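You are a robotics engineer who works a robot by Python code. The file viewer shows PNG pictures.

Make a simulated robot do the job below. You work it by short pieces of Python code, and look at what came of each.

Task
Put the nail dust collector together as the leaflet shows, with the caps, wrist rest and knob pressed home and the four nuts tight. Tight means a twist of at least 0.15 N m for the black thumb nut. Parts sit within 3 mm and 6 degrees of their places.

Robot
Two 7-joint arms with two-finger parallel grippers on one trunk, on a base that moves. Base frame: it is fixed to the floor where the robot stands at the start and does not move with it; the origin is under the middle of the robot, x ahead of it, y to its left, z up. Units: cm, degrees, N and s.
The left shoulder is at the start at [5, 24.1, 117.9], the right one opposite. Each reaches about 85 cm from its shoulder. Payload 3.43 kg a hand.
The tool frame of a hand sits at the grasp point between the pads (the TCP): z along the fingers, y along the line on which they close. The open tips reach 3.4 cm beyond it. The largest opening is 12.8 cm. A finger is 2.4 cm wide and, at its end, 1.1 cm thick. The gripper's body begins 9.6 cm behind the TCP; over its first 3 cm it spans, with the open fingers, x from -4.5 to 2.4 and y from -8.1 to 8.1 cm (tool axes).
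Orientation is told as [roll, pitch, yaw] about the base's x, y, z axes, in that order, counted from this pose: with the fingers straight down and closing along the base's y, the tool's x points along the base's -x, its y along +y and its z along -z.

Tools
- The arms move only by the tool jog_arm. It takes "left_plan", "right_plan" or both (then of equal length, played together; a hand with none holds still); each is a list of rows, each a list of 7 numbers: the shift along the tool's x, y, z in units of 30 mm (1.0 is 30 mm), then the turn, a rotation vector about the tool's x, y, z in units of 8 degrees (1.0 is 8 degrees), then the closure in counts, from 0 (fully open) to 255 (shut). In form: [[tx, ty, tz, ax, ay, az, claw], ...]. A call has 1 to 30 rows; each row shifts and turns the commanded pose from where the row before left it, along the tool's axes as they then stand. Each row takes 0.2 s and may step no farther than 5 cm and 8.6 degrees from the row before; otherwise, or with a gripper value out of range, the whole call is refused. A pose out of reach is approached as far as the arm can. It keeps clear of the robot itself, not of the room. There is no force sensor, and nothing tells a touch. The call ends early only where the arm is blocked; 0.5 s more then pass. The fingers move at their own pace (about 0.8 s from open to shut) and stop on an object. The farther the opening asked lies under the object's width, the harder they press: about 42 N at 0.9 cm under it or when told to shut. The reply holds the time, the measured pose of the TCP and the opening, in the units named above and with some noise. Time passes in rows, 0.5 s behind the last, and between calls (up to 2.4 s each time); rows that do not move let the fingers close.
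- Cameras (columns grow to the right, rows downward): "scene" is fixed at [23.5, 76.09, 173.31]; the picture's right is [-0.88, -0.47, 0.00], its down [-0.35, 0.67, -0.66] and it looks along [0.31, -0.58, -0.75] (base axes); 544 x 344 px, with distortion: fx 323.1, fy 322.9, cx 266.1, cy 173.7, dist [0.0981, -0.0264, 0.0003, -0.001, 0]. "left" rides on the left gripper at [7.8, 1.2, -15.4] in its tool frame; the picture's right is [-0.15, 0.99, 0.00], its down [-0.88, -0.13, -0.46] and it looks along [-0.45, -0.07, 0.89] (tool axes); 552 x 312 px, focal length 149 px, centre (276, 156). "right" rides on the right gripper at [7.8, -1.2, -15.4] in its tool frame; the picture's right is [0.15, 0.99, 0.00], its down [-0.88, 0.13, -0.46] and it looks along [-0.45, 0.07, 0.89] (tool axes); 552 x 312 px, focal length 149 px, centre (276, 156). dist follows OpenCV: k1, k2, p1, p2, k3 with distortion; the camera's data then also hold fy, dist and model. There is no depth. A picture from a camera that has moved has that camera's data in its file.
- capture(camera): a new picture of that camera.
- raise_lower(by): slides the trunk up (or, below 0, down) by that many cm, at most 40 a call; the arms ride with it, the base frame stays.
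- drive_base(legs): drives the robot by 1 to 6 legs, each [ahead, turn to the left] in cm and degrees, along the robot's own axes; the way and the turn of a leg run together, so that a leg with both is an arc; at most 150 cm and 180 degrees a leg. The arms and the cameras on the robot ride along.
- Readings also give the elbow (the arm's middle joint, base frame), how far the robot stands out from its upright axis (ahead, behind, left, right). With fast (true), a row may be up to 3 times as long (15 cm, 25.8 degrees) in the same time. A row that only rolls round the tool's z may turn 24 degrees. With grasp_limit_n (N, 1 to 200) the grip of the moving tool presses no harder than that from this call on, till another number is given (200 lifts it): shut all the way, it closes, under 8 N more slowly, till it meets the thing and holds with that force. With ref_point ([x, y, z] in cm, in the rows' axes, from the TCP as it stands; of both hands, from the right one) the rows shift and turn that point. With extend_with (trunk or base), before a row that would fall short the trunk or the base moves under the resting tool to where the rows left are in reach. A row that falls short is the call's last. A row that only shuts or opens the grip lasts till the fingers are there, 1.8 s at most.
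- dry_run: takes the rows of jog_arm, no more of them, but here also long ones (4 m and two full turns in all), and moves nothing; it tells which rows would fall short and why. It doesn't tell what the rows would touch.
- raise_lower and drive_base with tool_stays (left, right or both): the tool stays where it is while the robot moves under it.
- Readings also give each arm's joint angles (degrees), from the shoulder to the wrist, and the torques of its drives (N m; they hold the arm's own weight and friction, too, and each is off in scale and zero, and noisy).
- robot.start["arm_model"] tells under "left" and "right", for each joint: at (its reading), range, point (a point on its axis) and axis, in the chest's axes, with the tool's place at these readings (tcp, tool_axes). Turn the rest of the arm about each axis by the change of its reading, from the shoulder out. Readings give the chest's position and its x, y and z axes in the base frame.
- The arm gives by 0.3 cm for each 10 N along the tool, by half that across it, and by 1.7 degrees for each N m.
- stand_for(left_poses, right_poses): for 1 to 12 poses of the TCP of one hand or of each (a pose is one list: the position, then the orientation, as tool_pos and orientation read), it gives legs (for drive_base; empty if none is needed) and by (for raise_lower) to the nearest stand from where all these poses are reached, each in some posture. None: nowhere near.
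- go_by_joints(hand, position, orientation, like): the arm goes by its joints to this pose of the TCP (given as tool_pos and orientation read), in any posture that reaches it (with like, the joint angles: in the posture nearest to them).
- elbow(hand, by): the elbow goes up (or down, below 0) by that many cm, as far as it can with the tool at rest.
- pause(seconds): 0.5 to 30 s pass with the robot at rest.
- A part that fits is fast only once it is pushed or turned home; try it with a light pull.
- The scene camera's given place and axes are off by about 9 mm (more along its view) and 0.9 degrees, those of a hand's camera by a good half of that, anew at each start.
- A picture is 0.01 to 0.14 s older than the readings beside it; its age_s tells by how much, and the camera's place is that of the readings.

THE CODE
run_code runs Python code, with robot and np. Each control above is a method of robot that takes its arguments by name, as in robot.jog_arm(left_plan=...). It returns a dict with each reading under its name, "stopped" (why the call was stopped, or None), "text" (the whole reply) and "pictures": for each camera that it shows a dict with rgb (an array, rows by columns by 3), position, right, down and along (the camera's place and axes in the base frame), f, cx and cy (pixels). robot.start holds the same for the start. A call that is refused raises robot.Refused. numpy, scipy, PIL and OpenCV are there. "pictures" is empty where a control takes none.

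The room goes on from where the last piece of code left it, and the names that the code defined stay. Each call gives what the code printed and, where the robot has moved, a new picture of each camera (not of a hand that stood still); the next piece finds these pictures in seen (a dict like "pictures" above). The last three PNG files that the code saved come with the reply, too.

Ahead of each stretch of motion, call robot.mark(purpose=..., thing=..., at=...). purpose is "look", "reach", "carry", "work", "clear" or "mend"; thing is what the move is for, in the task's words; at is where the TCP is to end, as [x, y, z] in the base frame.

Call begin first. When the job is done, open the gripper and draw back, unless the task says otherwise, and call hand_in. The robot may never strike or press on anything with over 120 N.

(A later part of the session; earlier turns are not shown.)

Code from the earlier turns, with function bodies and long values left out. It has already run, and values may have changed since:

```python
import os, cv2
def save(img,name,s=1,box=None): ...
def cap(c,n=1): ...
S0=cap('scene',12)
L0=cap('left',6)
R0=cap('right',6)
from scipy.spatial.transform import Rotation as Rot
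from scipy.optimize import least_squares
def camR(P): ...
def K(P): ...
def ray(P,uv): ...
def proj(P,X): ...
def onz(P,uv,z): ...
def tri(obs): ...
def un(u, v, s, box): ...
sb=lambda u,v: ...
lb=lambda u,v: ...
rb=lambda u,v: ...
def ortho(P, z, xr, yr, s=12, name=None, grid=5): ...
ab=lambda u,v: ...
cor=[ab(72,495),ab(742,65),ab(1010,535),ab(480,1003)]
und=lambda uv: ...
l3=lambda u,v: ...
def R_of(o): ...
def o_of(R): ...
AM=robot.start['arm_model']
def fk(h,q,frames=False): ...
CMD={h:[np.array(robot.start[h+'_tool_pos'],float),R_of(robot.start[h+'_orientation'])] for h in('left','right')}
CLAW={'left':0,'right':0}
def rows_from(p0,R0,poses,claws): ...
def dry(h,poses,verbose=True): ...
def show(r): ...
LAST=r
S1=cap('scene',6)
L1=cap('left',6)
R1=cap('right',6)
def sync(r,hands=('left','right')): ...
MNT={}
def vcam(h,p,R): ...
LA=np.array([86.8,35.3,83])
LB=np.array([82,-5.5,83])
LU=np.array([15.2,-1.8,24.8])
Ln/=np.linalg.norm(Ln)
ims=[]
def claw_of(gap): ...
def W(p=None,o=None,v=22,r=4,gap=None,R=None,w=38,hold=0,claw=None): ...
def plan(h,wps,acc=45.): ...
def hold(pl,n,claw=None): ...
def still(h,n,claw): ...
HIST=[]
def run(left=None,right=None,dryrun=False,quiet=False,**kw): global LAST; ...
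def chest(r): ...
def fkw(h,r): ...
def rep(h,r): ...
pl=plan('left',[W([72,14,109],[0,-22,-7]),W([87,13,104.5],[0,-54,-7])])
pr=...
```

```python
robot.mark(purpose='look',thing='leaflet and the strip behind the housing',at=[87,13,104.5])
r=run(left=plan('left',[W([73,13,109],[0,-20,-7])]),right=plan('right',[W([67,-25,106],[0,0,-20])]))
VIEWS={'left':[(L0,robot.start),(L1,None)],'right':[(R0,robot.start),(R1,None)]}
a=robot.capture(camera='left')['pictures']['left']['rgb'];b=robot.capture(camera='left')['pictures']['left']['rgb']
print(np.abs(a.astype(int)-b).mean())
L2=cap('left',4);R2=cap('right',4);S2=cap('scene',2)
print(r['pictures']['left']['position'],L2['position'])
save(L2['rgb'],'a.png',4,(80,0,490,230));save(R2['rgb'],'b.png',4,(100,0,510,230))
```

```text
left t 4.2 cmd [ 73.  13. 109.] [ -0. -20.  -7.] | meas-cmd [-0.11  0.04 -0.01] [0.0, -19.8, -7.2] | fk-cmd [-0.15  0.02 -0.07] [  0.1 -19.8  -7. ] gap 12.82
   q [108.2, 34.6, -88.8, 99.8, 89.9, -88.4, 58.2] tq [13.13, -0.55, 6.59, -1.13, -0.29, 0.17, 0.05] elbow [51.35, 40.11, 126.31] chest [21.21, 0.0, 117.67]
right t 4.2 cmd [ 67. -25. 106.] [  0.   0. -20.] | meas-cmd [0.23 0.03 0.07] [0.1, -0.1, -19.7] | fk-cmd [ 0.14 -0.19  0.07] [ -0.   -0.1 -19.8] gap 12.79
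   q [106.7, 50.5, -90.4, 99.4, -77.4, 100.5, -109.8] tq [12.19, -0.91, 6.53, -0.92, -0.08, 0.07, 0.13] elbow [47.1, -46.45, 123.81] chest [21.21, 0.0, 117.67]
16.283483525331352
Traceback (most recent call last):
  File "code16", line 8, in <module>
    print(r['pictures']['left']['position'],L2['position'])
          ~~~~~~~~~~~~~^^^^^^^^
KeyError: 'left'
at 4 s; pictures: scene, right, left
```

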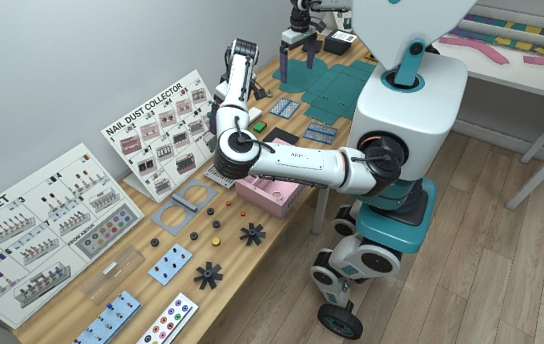

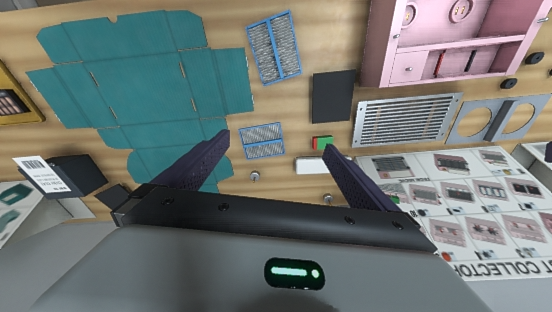

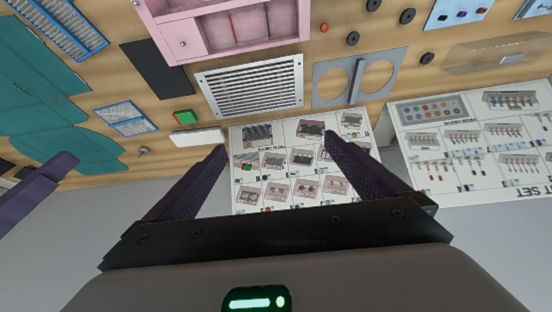

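```python
c=robot.capture(camera='left')['pictures']['left']['rgb'];d=robot.capture(camera='left')['pictures']['left']['rgb']
print(a.mean((0,1)),b.mean((0,1)),c.mean((0,1)),d.mean((0,1)),np.abs(c.astype(int)-d).mean(),np.abs(c.astype(int)-b).mean())
print(list(r['pictures']), seen['left']['position'],L2['position'])
L2=cap('left',4);R2=cap('right',4)
save(L2['rgb'],'a.png',4,(80,0,490,230));save(R2['rgb'],'b.png',5,(220,0,552,280))
```

```text
[121.02 120.6  114.79] [104.47 104.09  99.  ] [117.73 117.32 111.65] [110.72 110.32 104.96] 6.904242923944011 13.048644013997276
[] [ 60.54  15.65 120.84] [ 60.54  15.65 120.84]
at 4 s; pictures: a.png, b.png
```

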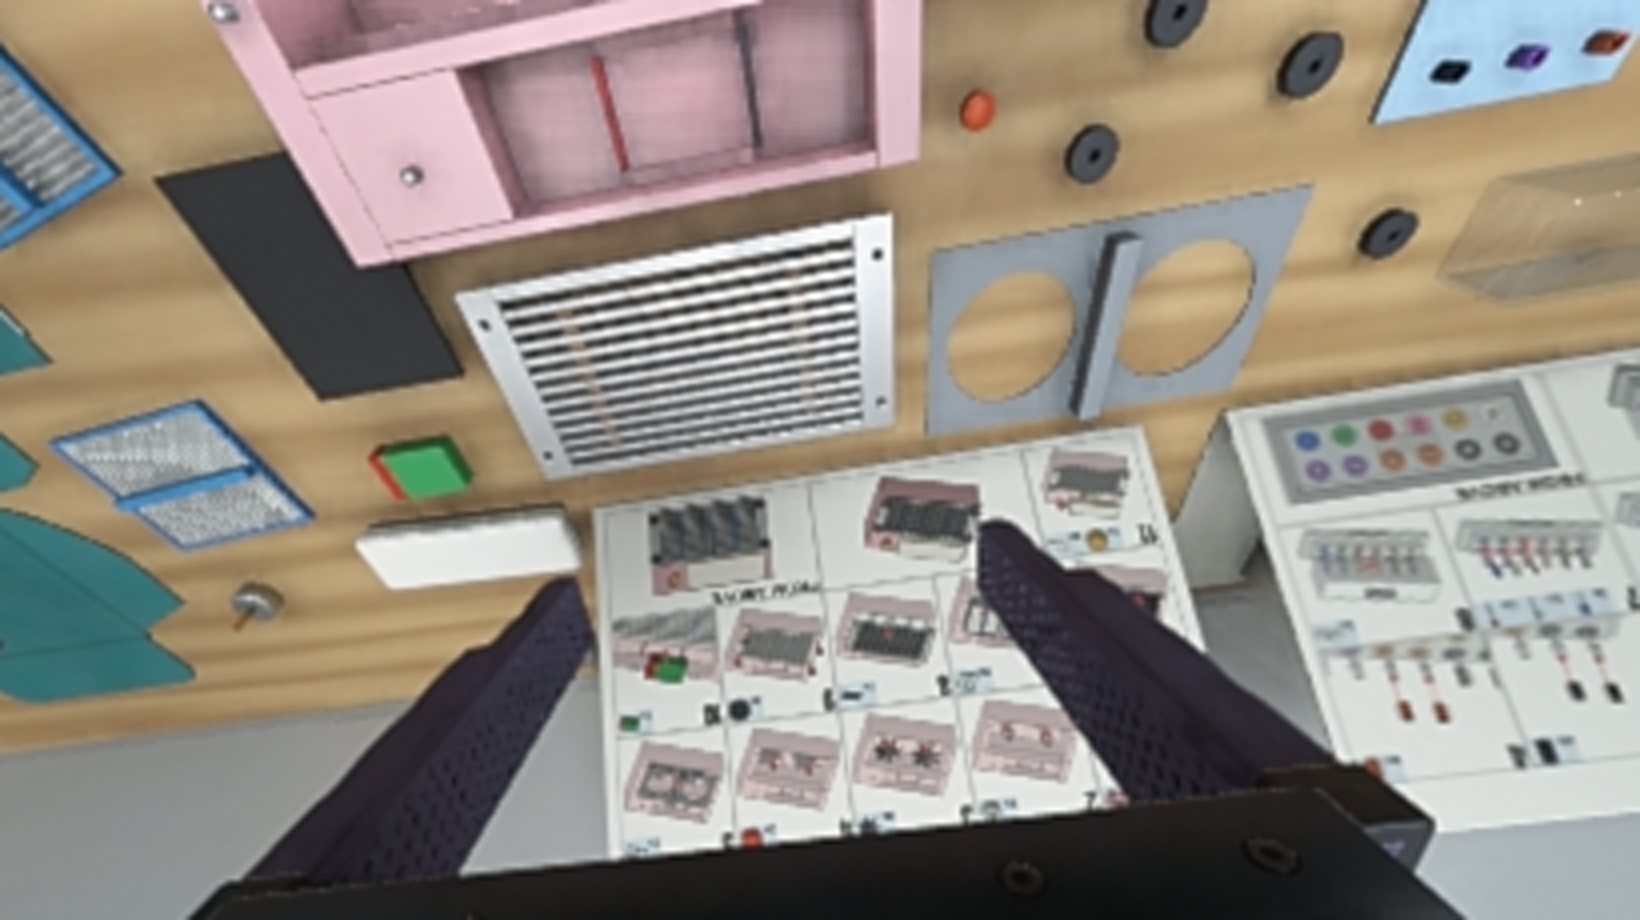

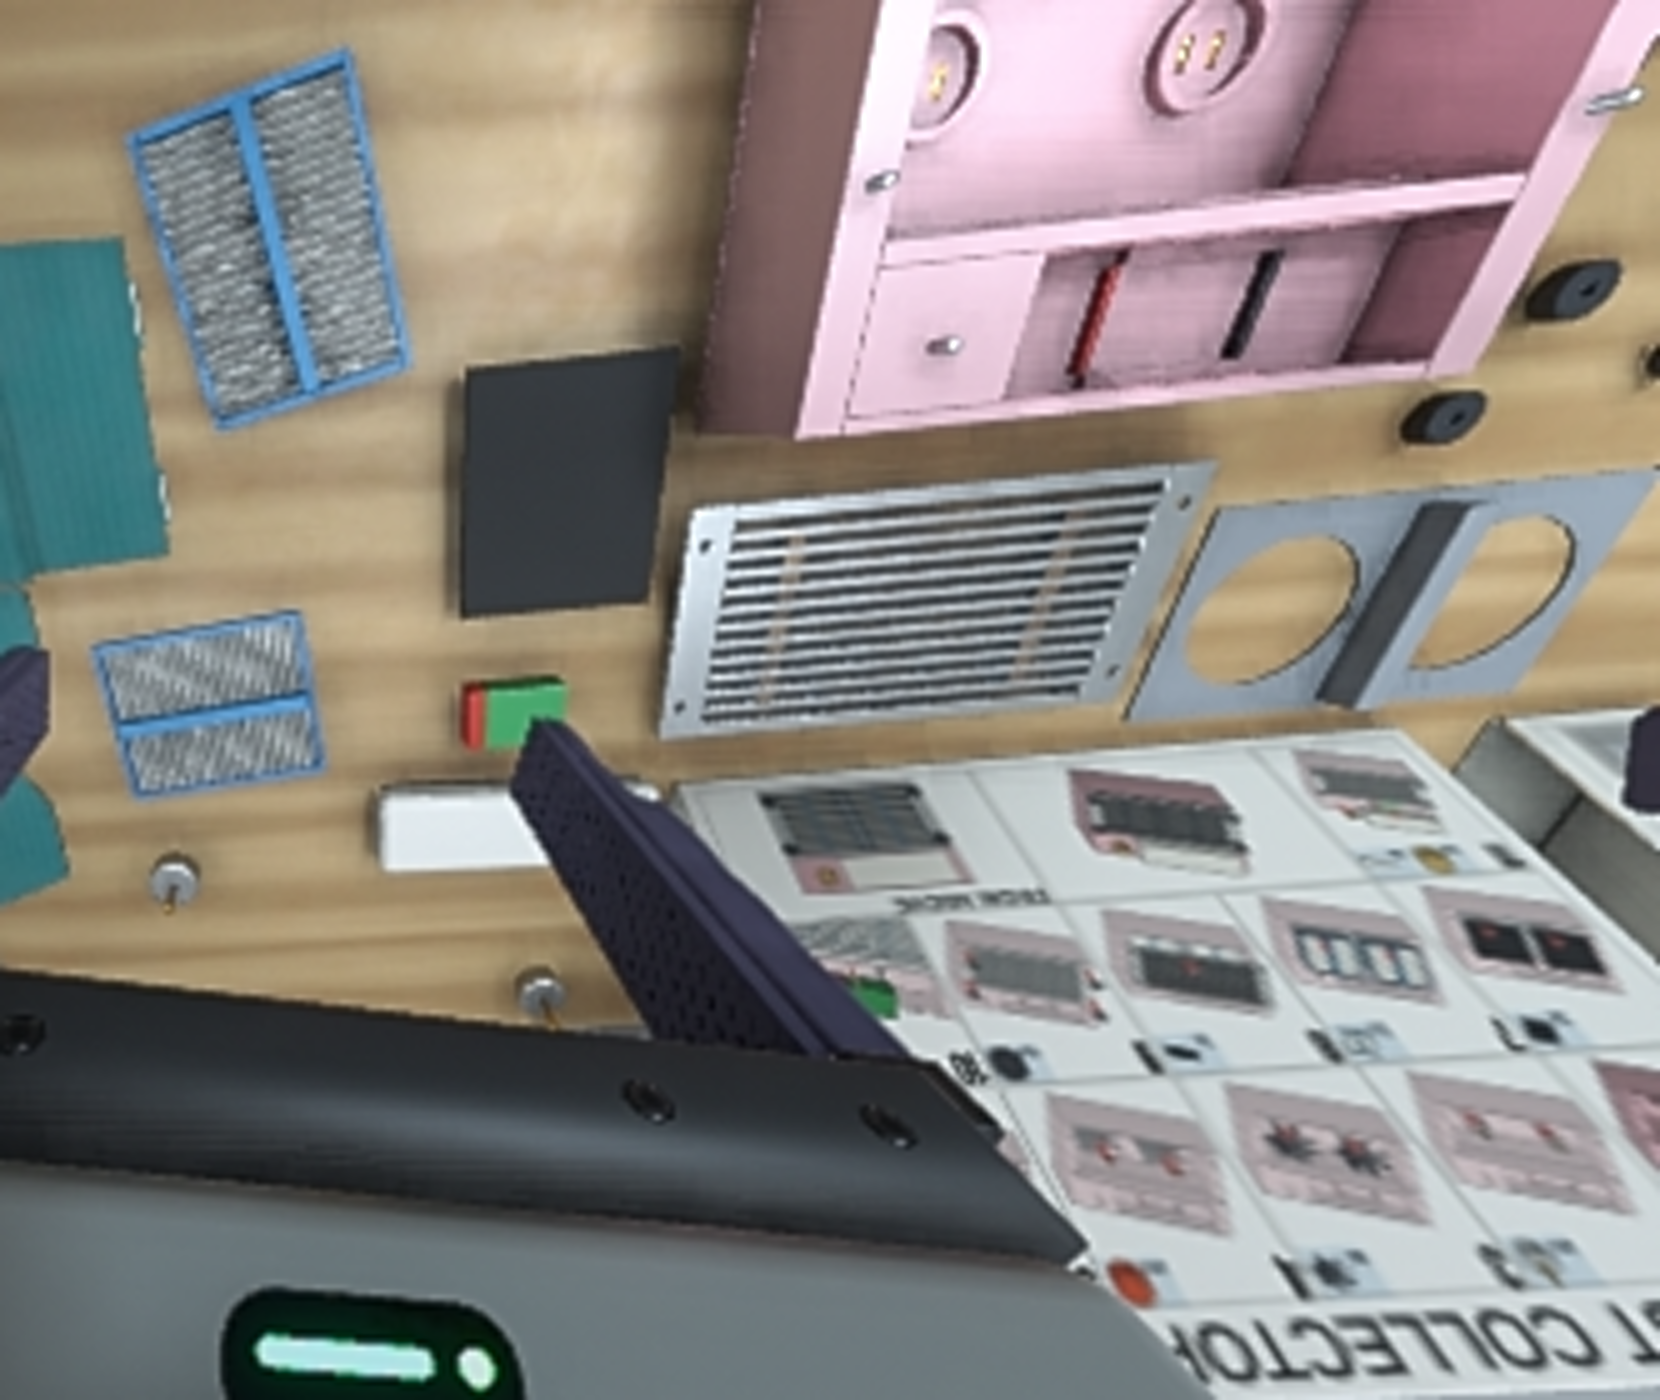

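```python
l2=lambda u,v:un(u,v,4,(80,0)); r2=lambda u,v:un(u,v,5,(220,0)); s8=lambda u,v:un(u,v,8,(225,10))
print('m1 top',tri([(L2,l2(254,603)),(R2,r2(175,883)),(S0,s8(354,668))]))
print('m1 tip',tri([(L2,l2(236,629)),(R2,r2(170,910)),(S0,s8(354,635))]))
print('m2 top',onz(R2,r2(541,994),84.5), 'tip',onz(R2,r2(557,1027),88))
print('wall foot',onz(L2,l2(0,755),83),onz(L2,l2(420,700),83),onz(R2,r2(620,1026),83))
print('leaflet',tri([(L2,l2(594,510)),(R2,r2(675,784))]),tri([(L2,l2(1141,426)),(R2,r2(1397,731))]))
print('baffle corner',tri([(L2,l2(932,252)),(R2,r2(1215,509))]),tri([(L2,l2(926,436)),(R2,r2(1126,720))]))
print('pad corner',tri([(L2,l2(157,180)),(R2,r2(466,370))]),tri([(L2,l2(322,400)),(R2,r2(463,617))]))
print('grille corner',tri([(L2,l2(456,295)),(R2,r2(692,508))]),tri([(L2,l2(891,213)),(R2,r2(1216,462))]))
print('housing corner',tri([(L2,l2(358,268)),(R2,r2(797,438))]),tri([(L2,l2(919,159)),(R2,r2(1470,373))]))
HV={'left':[(L0,robot.start),(L2,LAST)],'right':[(R0,robot.start),(R2,LAST)]}
```

```text
m1 top (array([ 82.56, -34.66,  84.77]), [array([-5.2,  1.9]), array([-0.7, -2.4]), array([-3. ,  1.7])])
m1 tip (array([ 82.64, -34.66,  87.26]), [array([-5.1,  1.2]), array([-0.8, -2.5]), array([-3.2,  1.1])])
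m2 top [ 96.83 -13.5   84.5 ] tip [ 96.19 -13.58  88.  ]
wall foot [ 93.42 -78.53  83.  ] [ 99.11 -31.26  83.  ] [102.43  -7.78  83.  ]
leaflet (array([84.19, -4.15, 81.62]), [array([0.2, 0.6]), array([-0.1, -0.6])]) (array([89.07, 37.28, 81.48]), [array([0. , 0.4]), array([-0.1, -0.4])])
baffle corner (array([73.8 , 23.36, 80.56]), [array([0.1, 0.8]), array([ 0. , -0.7])]) (array([85.43, 21.83, 81.19]), [array([0. , 0.2]), array([-0.1, -0.2])])
pad corner (array([ 59.52, -14.81,  82.39]), [array([2. , 2.4]), array([-0.1, -2. ])]) (array([ 71.01, -16.01,  82.64]), [array([0.8, 1.3]), array([-0.1, -1.3])])
grille corner (array([67.98, -4.18, 82.14]), [array([0.5, 1.1]), array([-0., -1.])]) (array([70.87, 21.04, 81.94]), [array([0.1, 1.2]), array([ 0.1, -1. ])])
housing corner (array([64.47, -3.88, 89.51]), [array([0.9, 1.6]), array([ 0.1, -1.4])]) (array([67.33, 21.48, 89.06]), [array([0.1, 1.2]), array([ 0.2, -0.9])])
at 4 s; pictures: none, as the robot has not moved
```

```python
def nominal(h):
    s=1 if h=='left' else -1
    al=np.array([-0.4515,-0.067*s,0.8898]);al/=np.linalg.norm(al);rt=np.array([-0.147*s,0.989,0.]);rt-=al*(rt@al);rt/=np.linalg.norm(rt)
    return np.array([7.8,1.18*s,-15.38]),np.array([rt,np.cross(al,rt),al])
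NOM={h:nominal(h) for h in('left','right')}
def toolpose(h,P,r):
    t,M=NOM[h];Rc=camR(P).T@M;ps=[];Rs=[Rc]
    if r is not None:
        pf,Rf=fkw(h,r);Rs+=[R_of(r[h+'_orientation']),Rf];ps+=[np.array(r[h+'_tool_pos']),pf]
    R=Rot.from_matrix(np.array(Rs)).mean().as_matrix();ps.append(np.array(P['position'])-R@t)
    return np.mean(ps,0),R
r1={'left_tool_pos':[55.49,14.85,110.58],'left_orientation':[0,.1,.4],'left_joint angles':AM['left']['at'],'right_tool_pos':[50.36,-9.01,117.86],'right_orientation':[0,0,.3],'right_joint angles':AM['right']['at'],'chest position':[21.27,.04,117.87],'chest axes':[[1,.0063,-.0003],[-.0063,1,0],[.0003,0,1]]}
V={}
def addview(n,h,P,r):
    V[n]=dict(h=h,P=P,rgb=P['rgb'],pose=None if h=='scene' else toolpose(h,P,r),d=np.zeros(6))
addview('S0','scene',S0,None)
for n,h,P,r in[('L0','left',L0,robot.start),('R0','right',R0,robot.start),('L1','left',L1,r1),('R1','right',R1,r1),('L2','left',L2,LAST),('R2','right',R2,LAST)]: addview(n,h,P,r)
CAL={'left':np.zeros(6),'right':np.zeros(6),'scene':np.zeros(6)}
def mount(h,c=None):
    c=CAL[h] if c is None else c;t,M=NOM[h]
    return t+c[:3],M@Rot.from_rotvec(np.radians(c[3:])).as_matrix().T
def camat(h,p,R,c=None):
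    t,M=mount(h,c);C=M@R.T
    return dict(position=p+R@t,right=C[0],down=C[1],along=C[2],f=148.8,cx=276.+PP[0],cy=156.+PP[1])
PP=[0.,0.]
def cam(n,c=None,d=None):
    v=V[n];h=v['h'];c=CAL[h] if c is None else c;d=v['d'] if d is None else d
    if h=='scene':
        P=dict(v['P']);C=camR(P)@Rot.from_rotvec(np.radians(c[3:])).as_matrix().T
        P.update(position=P['position']+c[:3],right=C[0],down=C[1],along=C[2]);return P
    p,R=v['pose'];P=camat(h,p+d[:3],Rot.from_rotvec(np.radians(d[3:])).as_matrix()@R,c);P['rgb']=v['rgb'];return P
OBS={}
def ob(n,f,**kw):
    for k,uv in kw.items(): OBS.setdefault(k,{})[n]=np.array(f(*uv))
l1=lambda u,v:un(u,v,7,(110,60)); r1f=lambda u,v:un(u,v,5,(0,10))
ob('L1',l1,hFR=(598,157),hFL=(1409,130),hBL=(1371,675),cap2=(1465,442),cap1=(1440,590),pNR=(506,543),f1NR=(89,308),f1NL=(309,250),f1FL=(467,526),f1FR=(266,574),f2NR=(186,768),f2NL=(417,743),f2FR=(276,922),gFR=(843,895),gFL=(1329,888),ghNL=(1316,706),ghFL=(1309,857),ghFR=(854,866),bNR=(1386,705),bFR=(1366,903),lR=(891,938),cN=(905,556),cF=(921,670),tF=(256,683),tN=(115,394))
ob('R1',r1f,hFR=(1524,442),pNR=(1287,611),pNL=(1415,643),pFL=(1373,777),pFR=(1256,750),f1NR=(1098,404),f1NL=(1253,411),f1FL=(1254,592),f1FR=(1117,586),f2NL=(1149,707),f2FL=(1145,815),gNR=(1412,736),gFR=(1372,864),lR=(1379,895),tN=(1081,453),tF=(1067,640))
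ob('L2',l2,hBR=(358,268),hBL=(919,159),cN=(456,69),cF=(513,217),pNR=(157,180),pFR=(322,400),pFL=(463,375),f1FL=(121,173),f2NR=(51,440),f2NL=(202,399),f2FL=(316,521),f2FR=(183,550),gNR=(456,295),gNL=(891,213),gFL=(893,426),gFR=(548,480),ghNR=(484,324),ghNL=(877,253),ghFL=(881,401),ghFR=(548,456),bNR=(932,252),bFR=(926,436),bNL=(1313,185),bFL=(1231,387),lR=(594,510),lL=(1141,426),n1=(1095,155),n3=(1315,64),n4=(1393,235),n2=(1179,12),ks=(409,176),tF=(51,361),cap1=(978,110),m1=(254,603),m1t=(236,629))
ob('R2',r2,hBR=(797,438),hBL=(1470,373),cN=(1045,252),cF=(1004,400),pNR=(466,370),pNL=(680,347),pFL=(647,601),pFR=(463,617),f1NR=(128,134),f1NL=(350,48),f1FL=(412,367),f1FR=(220,431),f2NR=(92,647),f2NL=(301,610),f2FL=(327,768),f2FR=(135,799),gNR=(692,508),gNL=(1216,462),gFL=(1118,703),gFR=(660,739),ghNR=(705,545),ghNL=(1185,501),ghFL=(1112,670),ghFR=(679,707),bNR=(1215,509),bFR=(1126,720),bNL=(1657,468),bFL=(1513,692),lR=(675,784),lL=(1397,731),n1=(1457,416),n2=(1587,287),ks=(949,345),tN=(122,238),tF=(169,553),m1=(175,883),m1t=(170,910))
ob('S0',sb,hFL=(851,696),hFR=(1082,413),hBR=(817,286),hBL=(570,541),pNR=(956,290),pFR=(820,225),pFL=(735,301),f2FL=(777,131),f2FR=(852,44),f2NR=(963,87),f2NL=(889,173),f1FL=(979,275),f1FR=(1022,194),gFL=(377,507),gFR=(628,277),gNL=(527,590),ghFL=(404,506),ghNL=(515,568),ghFR=(637,289),ghNR=(743,341),bFR=(328,529),bNR=(470,614),bNL=(207,877),bFL=(58,772),lR=(564,280),lL=(110,679),n1=(422,722),n2=(457,799),n3=(323,872),n4=(88,908),cap1=(529,680),cap2=(618,741),tF=(983,150))
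ob('S0',s8,m1=(354,668),m1t=(354,635))
ob('L0',lb,hFL=(986,188),hBR=(510,492),cap1=(1005,381),cap2=(1024,294),pNR=(355,362),pFR=(388,497),f1NR=(62,220),f1NL=(218,186),cN=(640,419),cF=(647,480))
ob('R0',rb,hFR=(553,262),pNR=(320,364),pNL=(452,390),f1NL=(286,187),f1FL=(290,343),f1FR=(148,336))
X={}
def BA(verbose=True,sig=0.4):
    keys=[k for k in OBS if len(OBS[k])>1];vs=[n for n in V if V[n]['h']!='scene' and any(n in OBS[k] for k in keys)]
    for k in keys: X[k]=tri([(cam(n),uv) for n,uv in OBS[k].items()])[0]
    x0=np.concatenate([CAL['left'],CAL['right'],CAL['scene']]+[V[n]['d'] for n in vs]+[X[k] for k in keys])
    byv={n:([i for i,k in enumerate(keys) if n in OBS[k]],np.array([OBS[k][n] for k in keys if n in OBS[k]])) for n in V}
    def f(x):
        c={'left':x[:6],'right':x[6:12],'scene':x[12:18]};D=x[18:18+6*len(vs)].reshape(-1,6);Pn=x[18+6*len(vs):].reshape(-1,3);o=[]
        for n,(i,uv) in byv.items():
            if not i: continue
            e=(proj(cam(n,c[V[n]['h']],D[vs.index(n)] if n in vs else None),Pn[i])-uv).ravel()/sig
            o.append(np.sign(e)*np.sqrt(2*2.25*(np.sqrt(1+e*e/2.25)-1)))
        o+=[c['left']/.4,c['right']/.4,c['scene']/1.,(D/np.array([.05]*3+[.06]*3)).ravel()]
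        if EXTRA: o.append(EXTRA(c,dict(zip(keys,Pn))))
        return np.concatenate(o)
    s=least_squares(f,x0,method='lm' if len(x0)<400 else 'trf');x=s.x;sd=np.sqrt(np.diag(np.linalg.inv(s.jac.T@s.jac)))
    CAL.update(left=x[:6],right=x[6:12],scene=x[12:18])
    for j,n in enumerate(vs): V[n]['d']=x[18+6*j:24+6*j]
    for j,k in enumerate(keys): X[k]=x[18+6*len(vs)+3*j:][:3]
    for j,h in enumerate(('left','right','scene')): print(h,CAL[h],'+-',sd[6*j:6*j+6])
    es=[]
    for k in keys:
        e={n:np.linalg.norm(proj(cam(n),X[k])-uv) for n,uv in OBS[k].items()};es+=list(e.values())
        if verbose or max(e.values())>1.2: print(k,X[k],{n:round(float(v),1) for n,v in e.items() if v>.8})
    print('rms',np.sqrt(np.mean(np.square(es))),'cost',2*s.cost,'n',len(s.fun)-len(x))
EXTRA=None
BA()
```

```text
left [-0.2   0.12  0.57 -0.18 -0.29 -0.32] +- [0.2  0.26 0.2  0.19 0.17 0.12]
right [-0.28 -0.23 -0.11 -0.05  0.46  0.23] +- [0.2  0.23 0.22 0.18 0.17 0.12]
scene [-0.66  1.26  0.04  0.86 -0.84  0.66] +- [0.45 0.46 0.52 0.22 0.26 0.15]
hFR [45.92 -1.74 88.23] {}
hFL [48.67 23.7  88.77] {}
hBL [67.69 21.64 88.79] {}
cap2 [61.31 27.52 80.71] {}
cap1 [68.19 26.3  80.65] {}
pNR [ 59.87 -14.87  81.5 ] {'L0': 1.5}
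f1NR [ 48.09 -28.16  80.57] {}
f1NL [ 47.19 -18.31  80.34] {}
f1FL [ 59.18 -17.24  80.45] {'S0': 1.1}
f1FR [ 60.07 -27.04  80.67] {}
f2NR [ 69.36 -36.74  80.43] {}
f2NL [ 69.79 -24.77  80.2 ] {}
f2FR [ 79.13 -37.05  80.81] {}
gFR [81.04 -5.53 81.59] {'S0': 1.0}
gFL [83.85 19.87 81.83] {'S0': 1.2}
ghNL [72.95 20.19 81.67] {}
ghFL [81.89 19.2  81.65] {}
ghFR [79.3 -4.5 81.6] {}
bNR [74.25 23.61 80.14] {}
bFR [86.05 22.14 80.55] {}
lR [85.05 -4.12 80.59] {}
cN [60.3   4.63 88.65] {}
cF [65.05  4.07 88.8 ] {}
tF [ 65.31 -31.13  80.06] {}
tN [ 51.48 -29.51  80.22] {}
pNL [60.88 -5.22 81.77] {}
pFL [72.63 -6.5  81.73] {}
pFR [ 71.56 -16.16  81.58] {'S0': 0.9}
f2FL [ 79.6  -24.98  80.7 ] {}
gNR [68.5  -4.1  81.37] {}
hBR [64.89 -3.77 88.81] {}
gNL [71.31 21.25 81.54] {}
ghNR [70.34 -3.46 81.55] {}
bNL [76.63 45.11 80.3 ] {}
bFL [88.46 43.73 80.56] {}
lL [89.69 37.67 80.96] {}
n1 [71.51 32.08 81.53] {}
n3 [70.64 42.42 81.47] {}
n4 [80.2  49.86 81.6 ] {}
n2 [66.88 35.32 81.5 ] {}
ks [62.6   1.07 89.48] {}
m1 [ 85.15 -36.01  81.6 ] {}
m1t [ 85.22 -35.99  84.35] {}
rms 0.36093653136822057 cost 122.9802802022241 n 199
at 4 s; pictures: none, as the robot has not moved
```

```python
ZT=80.15
cS=cam('S0');cR2=cam('R2');cL2=cam('L2');cR1=cam('R1');cL1=cam('L1');cR0=cam('R0');cL0=cam('L0')
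print('m2 top',onz(cR2,r2(541,994),81.6),'tip',onz(cR2,r2(557,1027),84.35))
print('wall foot',onz(cL2,l2(0,755),ZT),onz(cL2,l2(420,700),ZT),onz(cR2,r2(620,1026),ZT),onz(cS,s8(0,705),ZT),onz(cS,s8(700,160),ZT))
print('edge',[onz(cL1,p,ZT) for p in (l1(0,104),l1(800,82),l1(1600,62))],[onz(cR1,p,ZT) for p in (r1f(190,0),r1f(1000,255),r1f(1480,400))])
LA=X['lL'];LB=X['lR'];e=(LB-LA)/np.linalg.norm(LB-LA);T=[]
for c,p in((cor[0],LA),(cor[1],LB)):
    d=ray(cS,c);t=((p-cS['position'])@e)/(d@e);T.append(cS['position']+t*d)
print('leaflet top',T);LU=(T[0]-LA+T[1]-LB)/2;Ln=np.cross(LB-LA,LU);Ln/=np.linalg.norm(Ln);print(LU,Ln)
print('far pad',[tri(o) for o in ([(cS,s8(645,234)),(cR1,r1f(345,838))],[(cS,s8(781,247)),(cR1,r1f(268,735))],[(cS,s8(752,335)),(cR1,r1f(410,727))],[(cS,s8(614,318)),(cR1,r1f(487,827))])])
S1c=dict(cS);S1c['rgb']=S1['rgb']
save(S1['rgb'],'a.png',5,(290,130,470,344))
print('leg',onz(cL0,l3(692,350),0),onz(cS,l3(950,698),0))
```

```text
m2 top [ 99.46 -13.27  81.6 ] tip [ 99.88 -13.08  84.35]
wall foot [ 96.69 -84.33  80.15] [102.58 -34.04  80.15] [105.27  -7.23  80.15] [103.47 -25.05  80.15] [  93.25 -104.9    80.15]
edge [array([ 40.83, -27.45,  80.15]), array([44.21,  2.81, 80.15]), array([47.61, 32.72, 80.15])] [array([ 35.41, -75.83,  80.15]), array([ 40.75, -34.03,  80.15]), array([44.28, -3.68, 80.15])]
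leaflet top [array([104.57,  35.79, 106.82]), array([100.12,  -6.02, 106.42])]
[14.98 -1.89 25.85] [-0.86  0.09  0.5 ]
far pad [(array([ 91.91, -91.98,  80.78]), [array([0., 0.]), array([-0.,  0.])]), (array([ 81.28, -91.22,  82.33]), [array([0.1, 0.4]), array([-0.5,  0.4])]), (array([ 78.74, -79.96,  82.29]), [array([0., 0.]), array([-0.,  0.])]), (array([ 87.99, -78.15,  82.06]), [array([0.1, 0.3]), array([-0.3,  0.3])])]
leg [ 48.85 -25.26   0.  ] [ 47.96 -25.06   0.  ]
at 4 s; pictures: a.png
```

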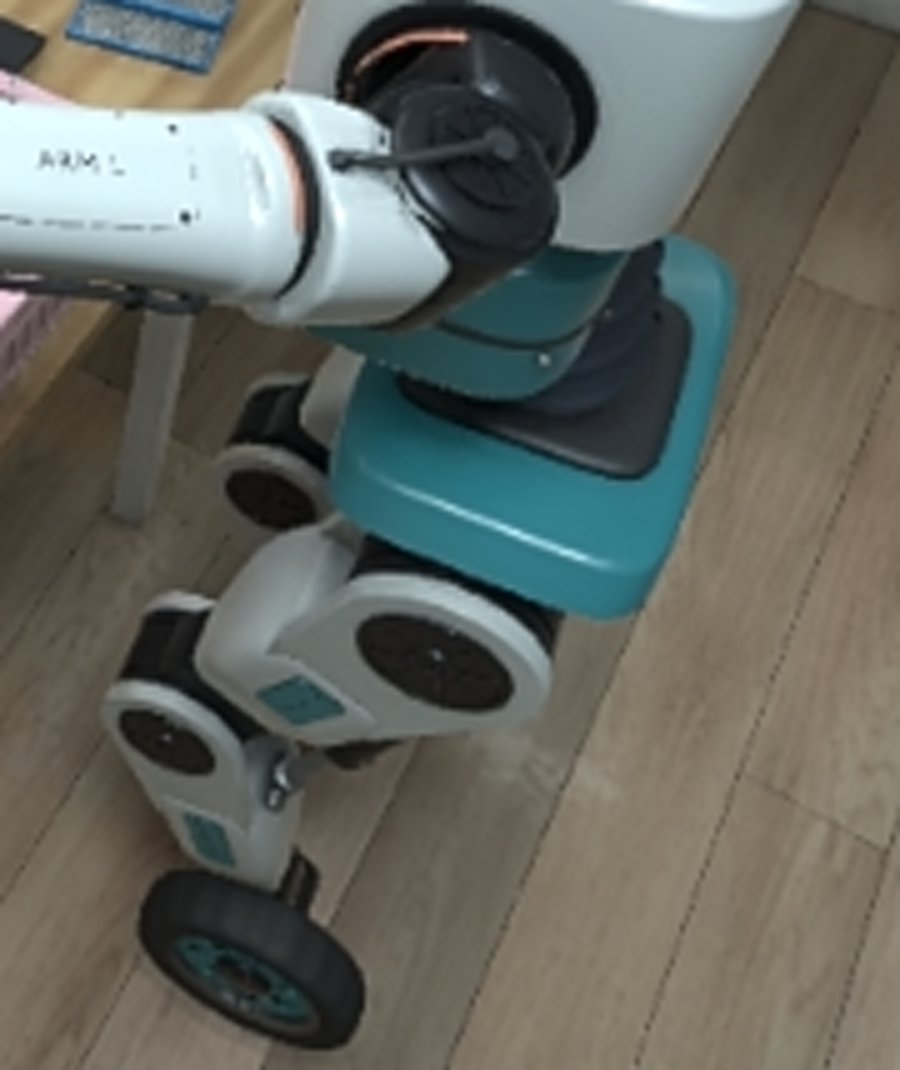

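```python
def crop(img,box,s,pts=None,lines=None,gamma=1.0,ticks=True):
    im=img[box[1]:box[3],box[0]:box[2]].astype(np.float32)
    if gamma!=1: im=255*(np.clip(im,0,255)/255)**gamma
    im=np.ascontiguousarray(np.clip(cv2.resize(im,None,fx=s,fy=s,interpolation=cv2.INTER_CUBIC),0,255).astype(np.uint8))
    tf=lambda u:((np.array(u,float).reshape(-1,2)-box[:2]+.5)*s-.5)
    for j,L in enumerate(lines or []):
        col=(0,255,0)
        if isinstance(L,tuple): L,col=L
        cv2.polylines(im,[np.round(tf(L)*16).astype(np.int32)],False,col,1,cv2.LINE_AA,4)
    for p in (pts if pts is not None else []):
        q=tf(p)[0];cv2.drawMarker(im,(int(round(q[0])),int(round(q[1]))),(255,0,0),cv2.MARKER_CROSS,9,1)
    if ticks:
        st=10 if s>=5 else 20
        for x in range((box[0]//st+1)*st,box[2],st):
            c=int((x-box[0]+.5)*s);cv2.line(im,(c,0),(c,6),(255,255,0),1);cv2.putText(im,str(x),(c-12,18),0,.4,(255,255,0),1)
        for y in range((box[1]//st+1)*st,box[3],st):
            c=int((y-box[1]+.5)*s);cv2.line(im,(0,c),(6,c),(255,255,0),1);cv2.putText(im,str(y),(8,c+4),0,.4,(255,255,0),1)
    return im
def finger_lines(h,gap):
    C=camat(h,np.zeros(3),np.eye(3));L=[]
    for s in(-1,1):
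        y=s*gap/2
        L.append(proj(C,[[1.2,y,-3],[1.2,y,3.4],[-1.2,y,3.4],[-1.2,y,-3]]));L.append(proj(C,[[1.2,y,3.4],[1.2,y+s*1.1,3.4]]))
    return L
save(np.vstack([crop(L1['rgb'],(190,120,370,180),9,lines=finger_lines('left',12.82),gamma=.55),crop(R1['rgb'],(190,120,370,180),9,lines=finger_lines('right',12.79),gamma=.55)]),'a.png')
```

```text
at 4 s; pictures: a.png
```

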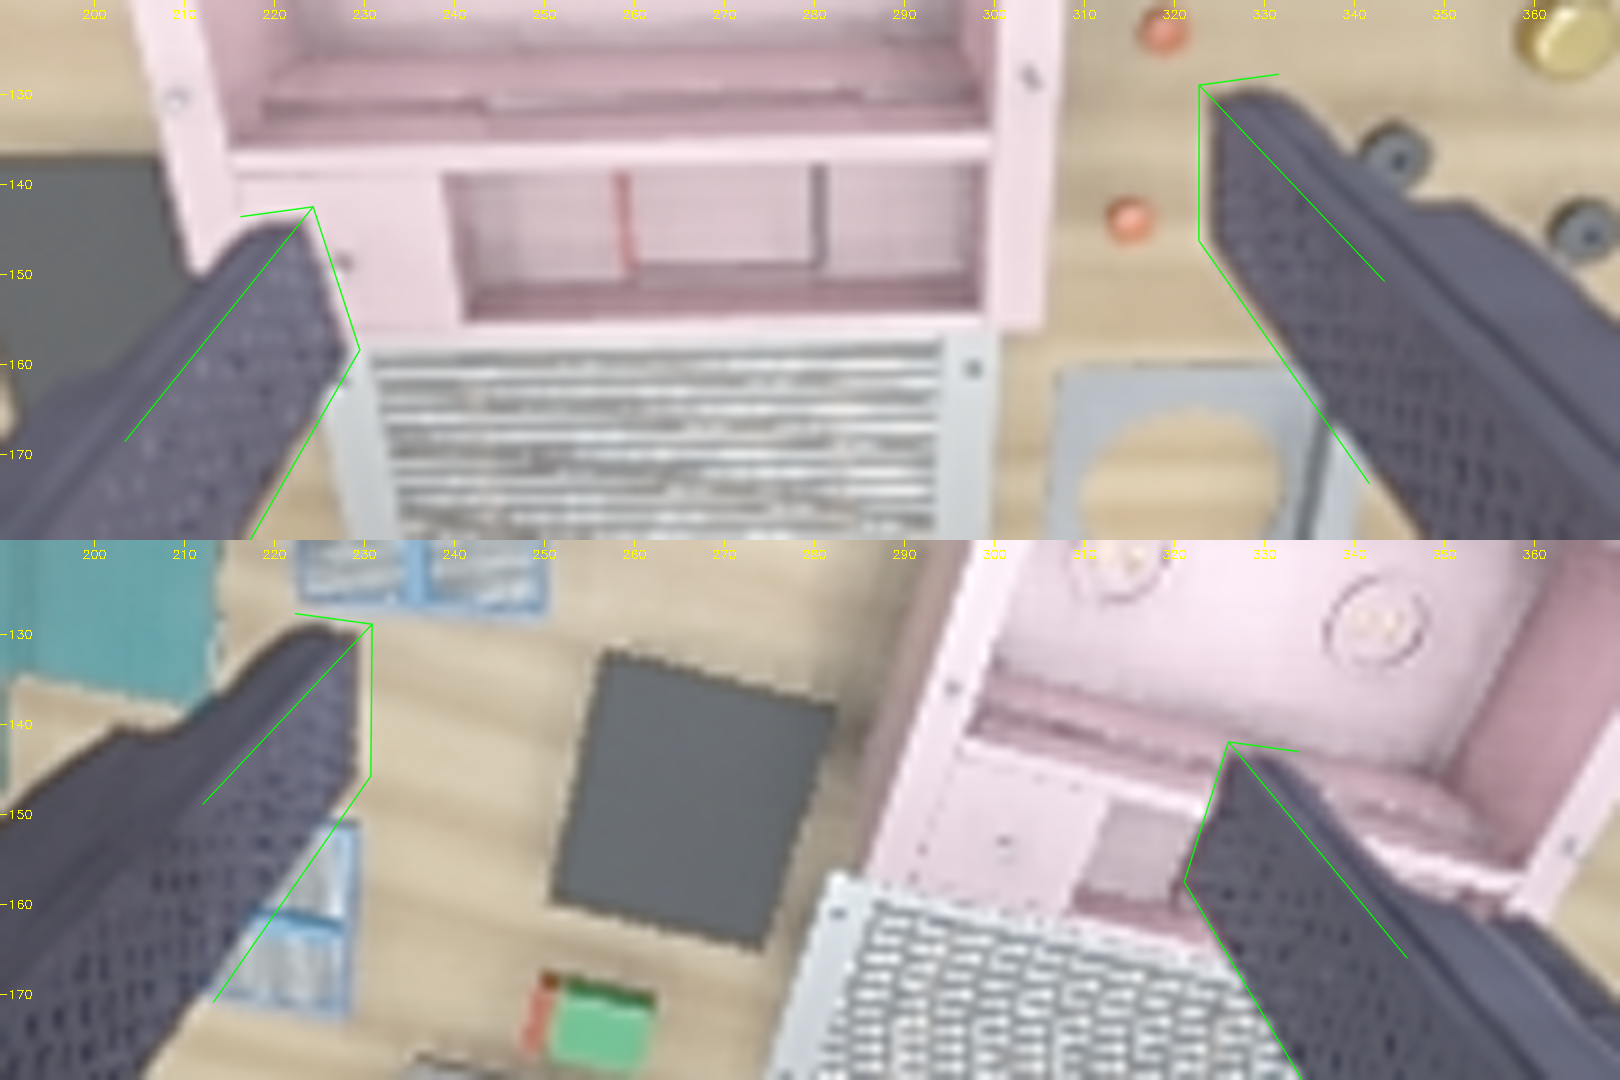

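```python
f9=lambda u,v:un(u,v,9,(190,120))
FT={'left':[((1.15,-6.41,3.4),f9(305,221)),((-1.15,-6.41,3.4),f9(349,355)),((1.15,6.41,3.4),f9(1212,96)),((-1.15,6.41,3.4),f9(1211,243))],
    'right':[((1.15,-6.4,3.4),f9(357,90)),((-1.15,-6.4,3.4),f9(357,235)),((1.15,6.4,3.4),f9(1229,207)),((-1.15,6.4,3.4),f9(1185,345))]}
def EXTRA(c,Pn):
    o=[]
    for h in FT:
        C=camat(h,np.zeros(3),np.eye(3),c[h]);o.append((proj(C,[a for a,b in FT[h]])-np.array([b for a,b in FT[h]])).ravel()/.5)
    return np.concatenate(o)
BA(False);print(EXTRA(CAL,None)*.5)
for k in('hFR','hFL','hBL','hBR','m1','m1t','bNR','tN','lR','lL'):print(k,X[k])
def Rlean(heading,lean,flip=False):
    # fingers point down, leaned toward 'heading'; flip: camera on the far side
    return Rot.from_euler('z',heading,degrees=True).as_matrix()@Rot.from_euler('y',-lean,degrees=True).as_matrix()@R_of([0,0,180 if flip else 0])
def dry_from(h,base,wps):
    # test a path as if the base stood at base=(x,y,heading)
    c,A=chest(LAST);hd=np.degrees(np.arctan2(A[1,0],A[0,0]));Q=Rot.from_euler('z',hd-base[2],degrees=True).as_matrix()
    w2=[]
    for w in wps:
        w=dict(w)
        if w['p'] is not None: w['p']=Q@(w['p']-[base[0],base[1],0])+[c[0],c[1],0]
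        if w['R'] is not None: w['R']=Q@w['R']
        w2.append(w)
    return run(**{h:plan(h,w2)},dryrun=True)
B=(26,.4,10)
dry_from('right',B,[W([85,-36,93],[0,0,-60]),W([85,-36,83.8]),W([84,-35,100]),W([52.5,5.3,100],[0,0,-110]),W([52.5,5.3,85])])
Rm2=Rlean(25,27,True)
dry_from('right',B,[W([85,-30,100],[0,0,-100]),W([94,-16,92],R=Rm2),W([98,-14,83.8]),W([92,-17,99]),W([53.7,13,100],R=Rlean(83,27,True)),W([53.7,14.7,85])])
```

```text
left [-0.2   0.1   0.99 -0.15 -0.38 -0.32] +- [0.06 0.06 0.08 0.16 0.15 0.09]
right [-0.32 -0.09  0.23  0.06  0.38  0.29] +- [0.07 0.06 0.08 0.14 0.14 0.09]
scene [-0.62  1.3  -0.23  0.86 -0.84  0.68] +- [0.41 0.35 0.49 0.2  0.25 0.12]
pNR [ 60.   -14.87  81.17] {'L0': 1.4}
gFL [83.99 19.83 81.44] {'S0': 1.2}
rms 0.3608509965395576 cost 131.71196016436664 n 215
[ 0.13 -0.37  0.36  0.2  -0.35 -0.18 -0.34  0.32  0.13 -0.17  0.09  0.14  0.01  0.08  0.12 -0.12]
hFR [46.02 -1.71 87.94]
hFL [48.76 23.67 88.38]
hBL [67.83 21.6  88.4 ]
hBR [65.01 -3.78 88.48]
m1 [ 85.27 -36.02  81.29]
m1t [ 85.33 -36.    84.04]
bNR [74.4  23.57 79.74]
tN [ 51.58 -29.49  79.88]
lR [85.16 -4.15 80.27]
lL [89.87 37.65 80.52]
29 rows; every row is in reach
41 rows; every row is in reach
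at 4 s; pictures: scene
```

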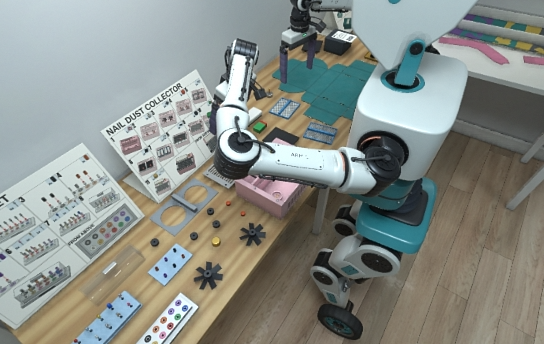

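```python
robot.mark(purpose='reach',thing='motors',at=[75.4,-16.6,106])
def drive(legs,**kw):
    global LAST
    c0,A0=chest(LAST);old=LAST
    r=robot.drive_base(legs=legs,**kw);LAST=r
    for h in CMD:
        pf,Rf=fkw(h,r);pf0,Rf0=fkw(h,old)
        # keep the offset between command and reading
        Q=Rf@Rf0.T;CMD[h]=[pf+Q@(CMD[h][0]-pf0),Q@CMD[h][1]]
    print(r['stopped'],r['robot x, y, heading'],r['chest position'],r['chest axes'][0],r['stands out'])
    for h in CMD: rep(h,r)
    return r
r=drive([[4.7,9.6]])
robot.mark(purpose='look',thing='leaflet (left hand), while the right hand reaches for the first motor',at=[90,15,102.4])
pl=plan('left',[W([90,15,102.4],[0,-52,-7])]);pr=plan('right',[W([85.3,-36,92],[0,0,-60],gap=5.5)])
d=run(left=pl,right=pr,dryrun=True)
if 'every row' in d['text']:
    r=run(left=pl,right=pr)
    def look(n,h,k=4):
        P=cap(h,k);addview(n,h,P,LAST);return cam(n)
    cL3=look('L3','left');cR3=look('R3','right')
    src=proj(cL3,[LA+LU,LB+LU,LB,LA])
    H=cv2.getPerspectiveTransform(np.float32(src),np.float32([[60,40],[1560,40],[1560,1100],[60,1100]]))
    save(cv2.warpPerspective(cL3['rgb'],H,(1620,1140),flags=cv2.INTER_LANCZOS4),'a.png')
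    save(crop(cR3['rgb'],(150,0,450,220),5),'b.png')
```

```text
None [25.96, 0.38, 10.1] [25.79, 0.4, 117.65] [0.9848, 0.1737, -0.0003] [54.8, 28.0, 46.1, 53.0]
left t 5.6 cmd [ 74.63  21.9  108.93] [ -0.1 -20.    2.6] | meas-cmd [-0.09  0.13  0.01] [0.0, -19.9, 2.6] | fk-cmd [-0.16 -0.01 -0.07] [  0.  -19.7   2.6] gap 12.82
   q [108.1, 34.7, -88.7, 99.9, 89.9, -88.4, 58.2] tq [13.51, -0.77, 6.46, -1.46, -0.33, 0.19, 0.0] elbow [48.67, 45.22, 125.66] chest [25.79, 0.4, 117.65]
right t 5.6 cmd [ 75.07 -16.53 105.88] [ -0.   -0.  -10.3] | meas-cmd [ 0.31 -0.04  0.12] [0.0, -0.1, -10.1] | fk-cmd [ 0.18 -0.17  0.07] [ -0.1  -0.1 -10.1] gap 12.79
   q [106.6, 50.5, -90.4, 99.6, -77.5, 100.4, -109.7] tq [12.26, -0.95, 6.7, -1.11, 0.06, 0.19, 0.13] elbow [59.08, -41.19, 123.78] chest [25.79, 0.4, 117.65]
9 rows; every row is in reach
left t 7.8 cmd [ 90.   15.  102.4] [  0. -52.  -7.] | meas-cmd [-0.02  0.23 -0.11] [-0.1, -51.7, -6.8] | fk-cmd [-0.01  0.15  0.07] [ -0.  -51.7  -6.9] gap 12.82
   q [93.4, 24.6, -96.4, 90.9, 47.0, -55.5, 66.0] tq [15.2, -0.4, 7.06, -0.3, -0.66, 0.32, -0.05] elbow [53.25, 40.94, 119.3] chest [25.89, 0.44, 118.1]
right t 7.8 cmd [ 85.3 -36.   92. ] [  0.   0. -60.] | meas-cmd [ 0.41 -0.18  0.19] [0.0, -0.1, -59.6] | fk-cmd [ 0.39 -0.15  0.32] [ -0.1  -0.2 -59.6] gap 5.54
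   q [91.0, 58.9, -95.9, 69.1, -87.9, 85.5, -100.3] tq [12.47, -0.33, 6.17, -0.7, 0.08, 0.2, 0.08] elbow [56.81, -44.48, 118.04] chest [25.89, 0.44, 118.1]
at 8 s; pictures: scene, right, left, a.png, b.png
```

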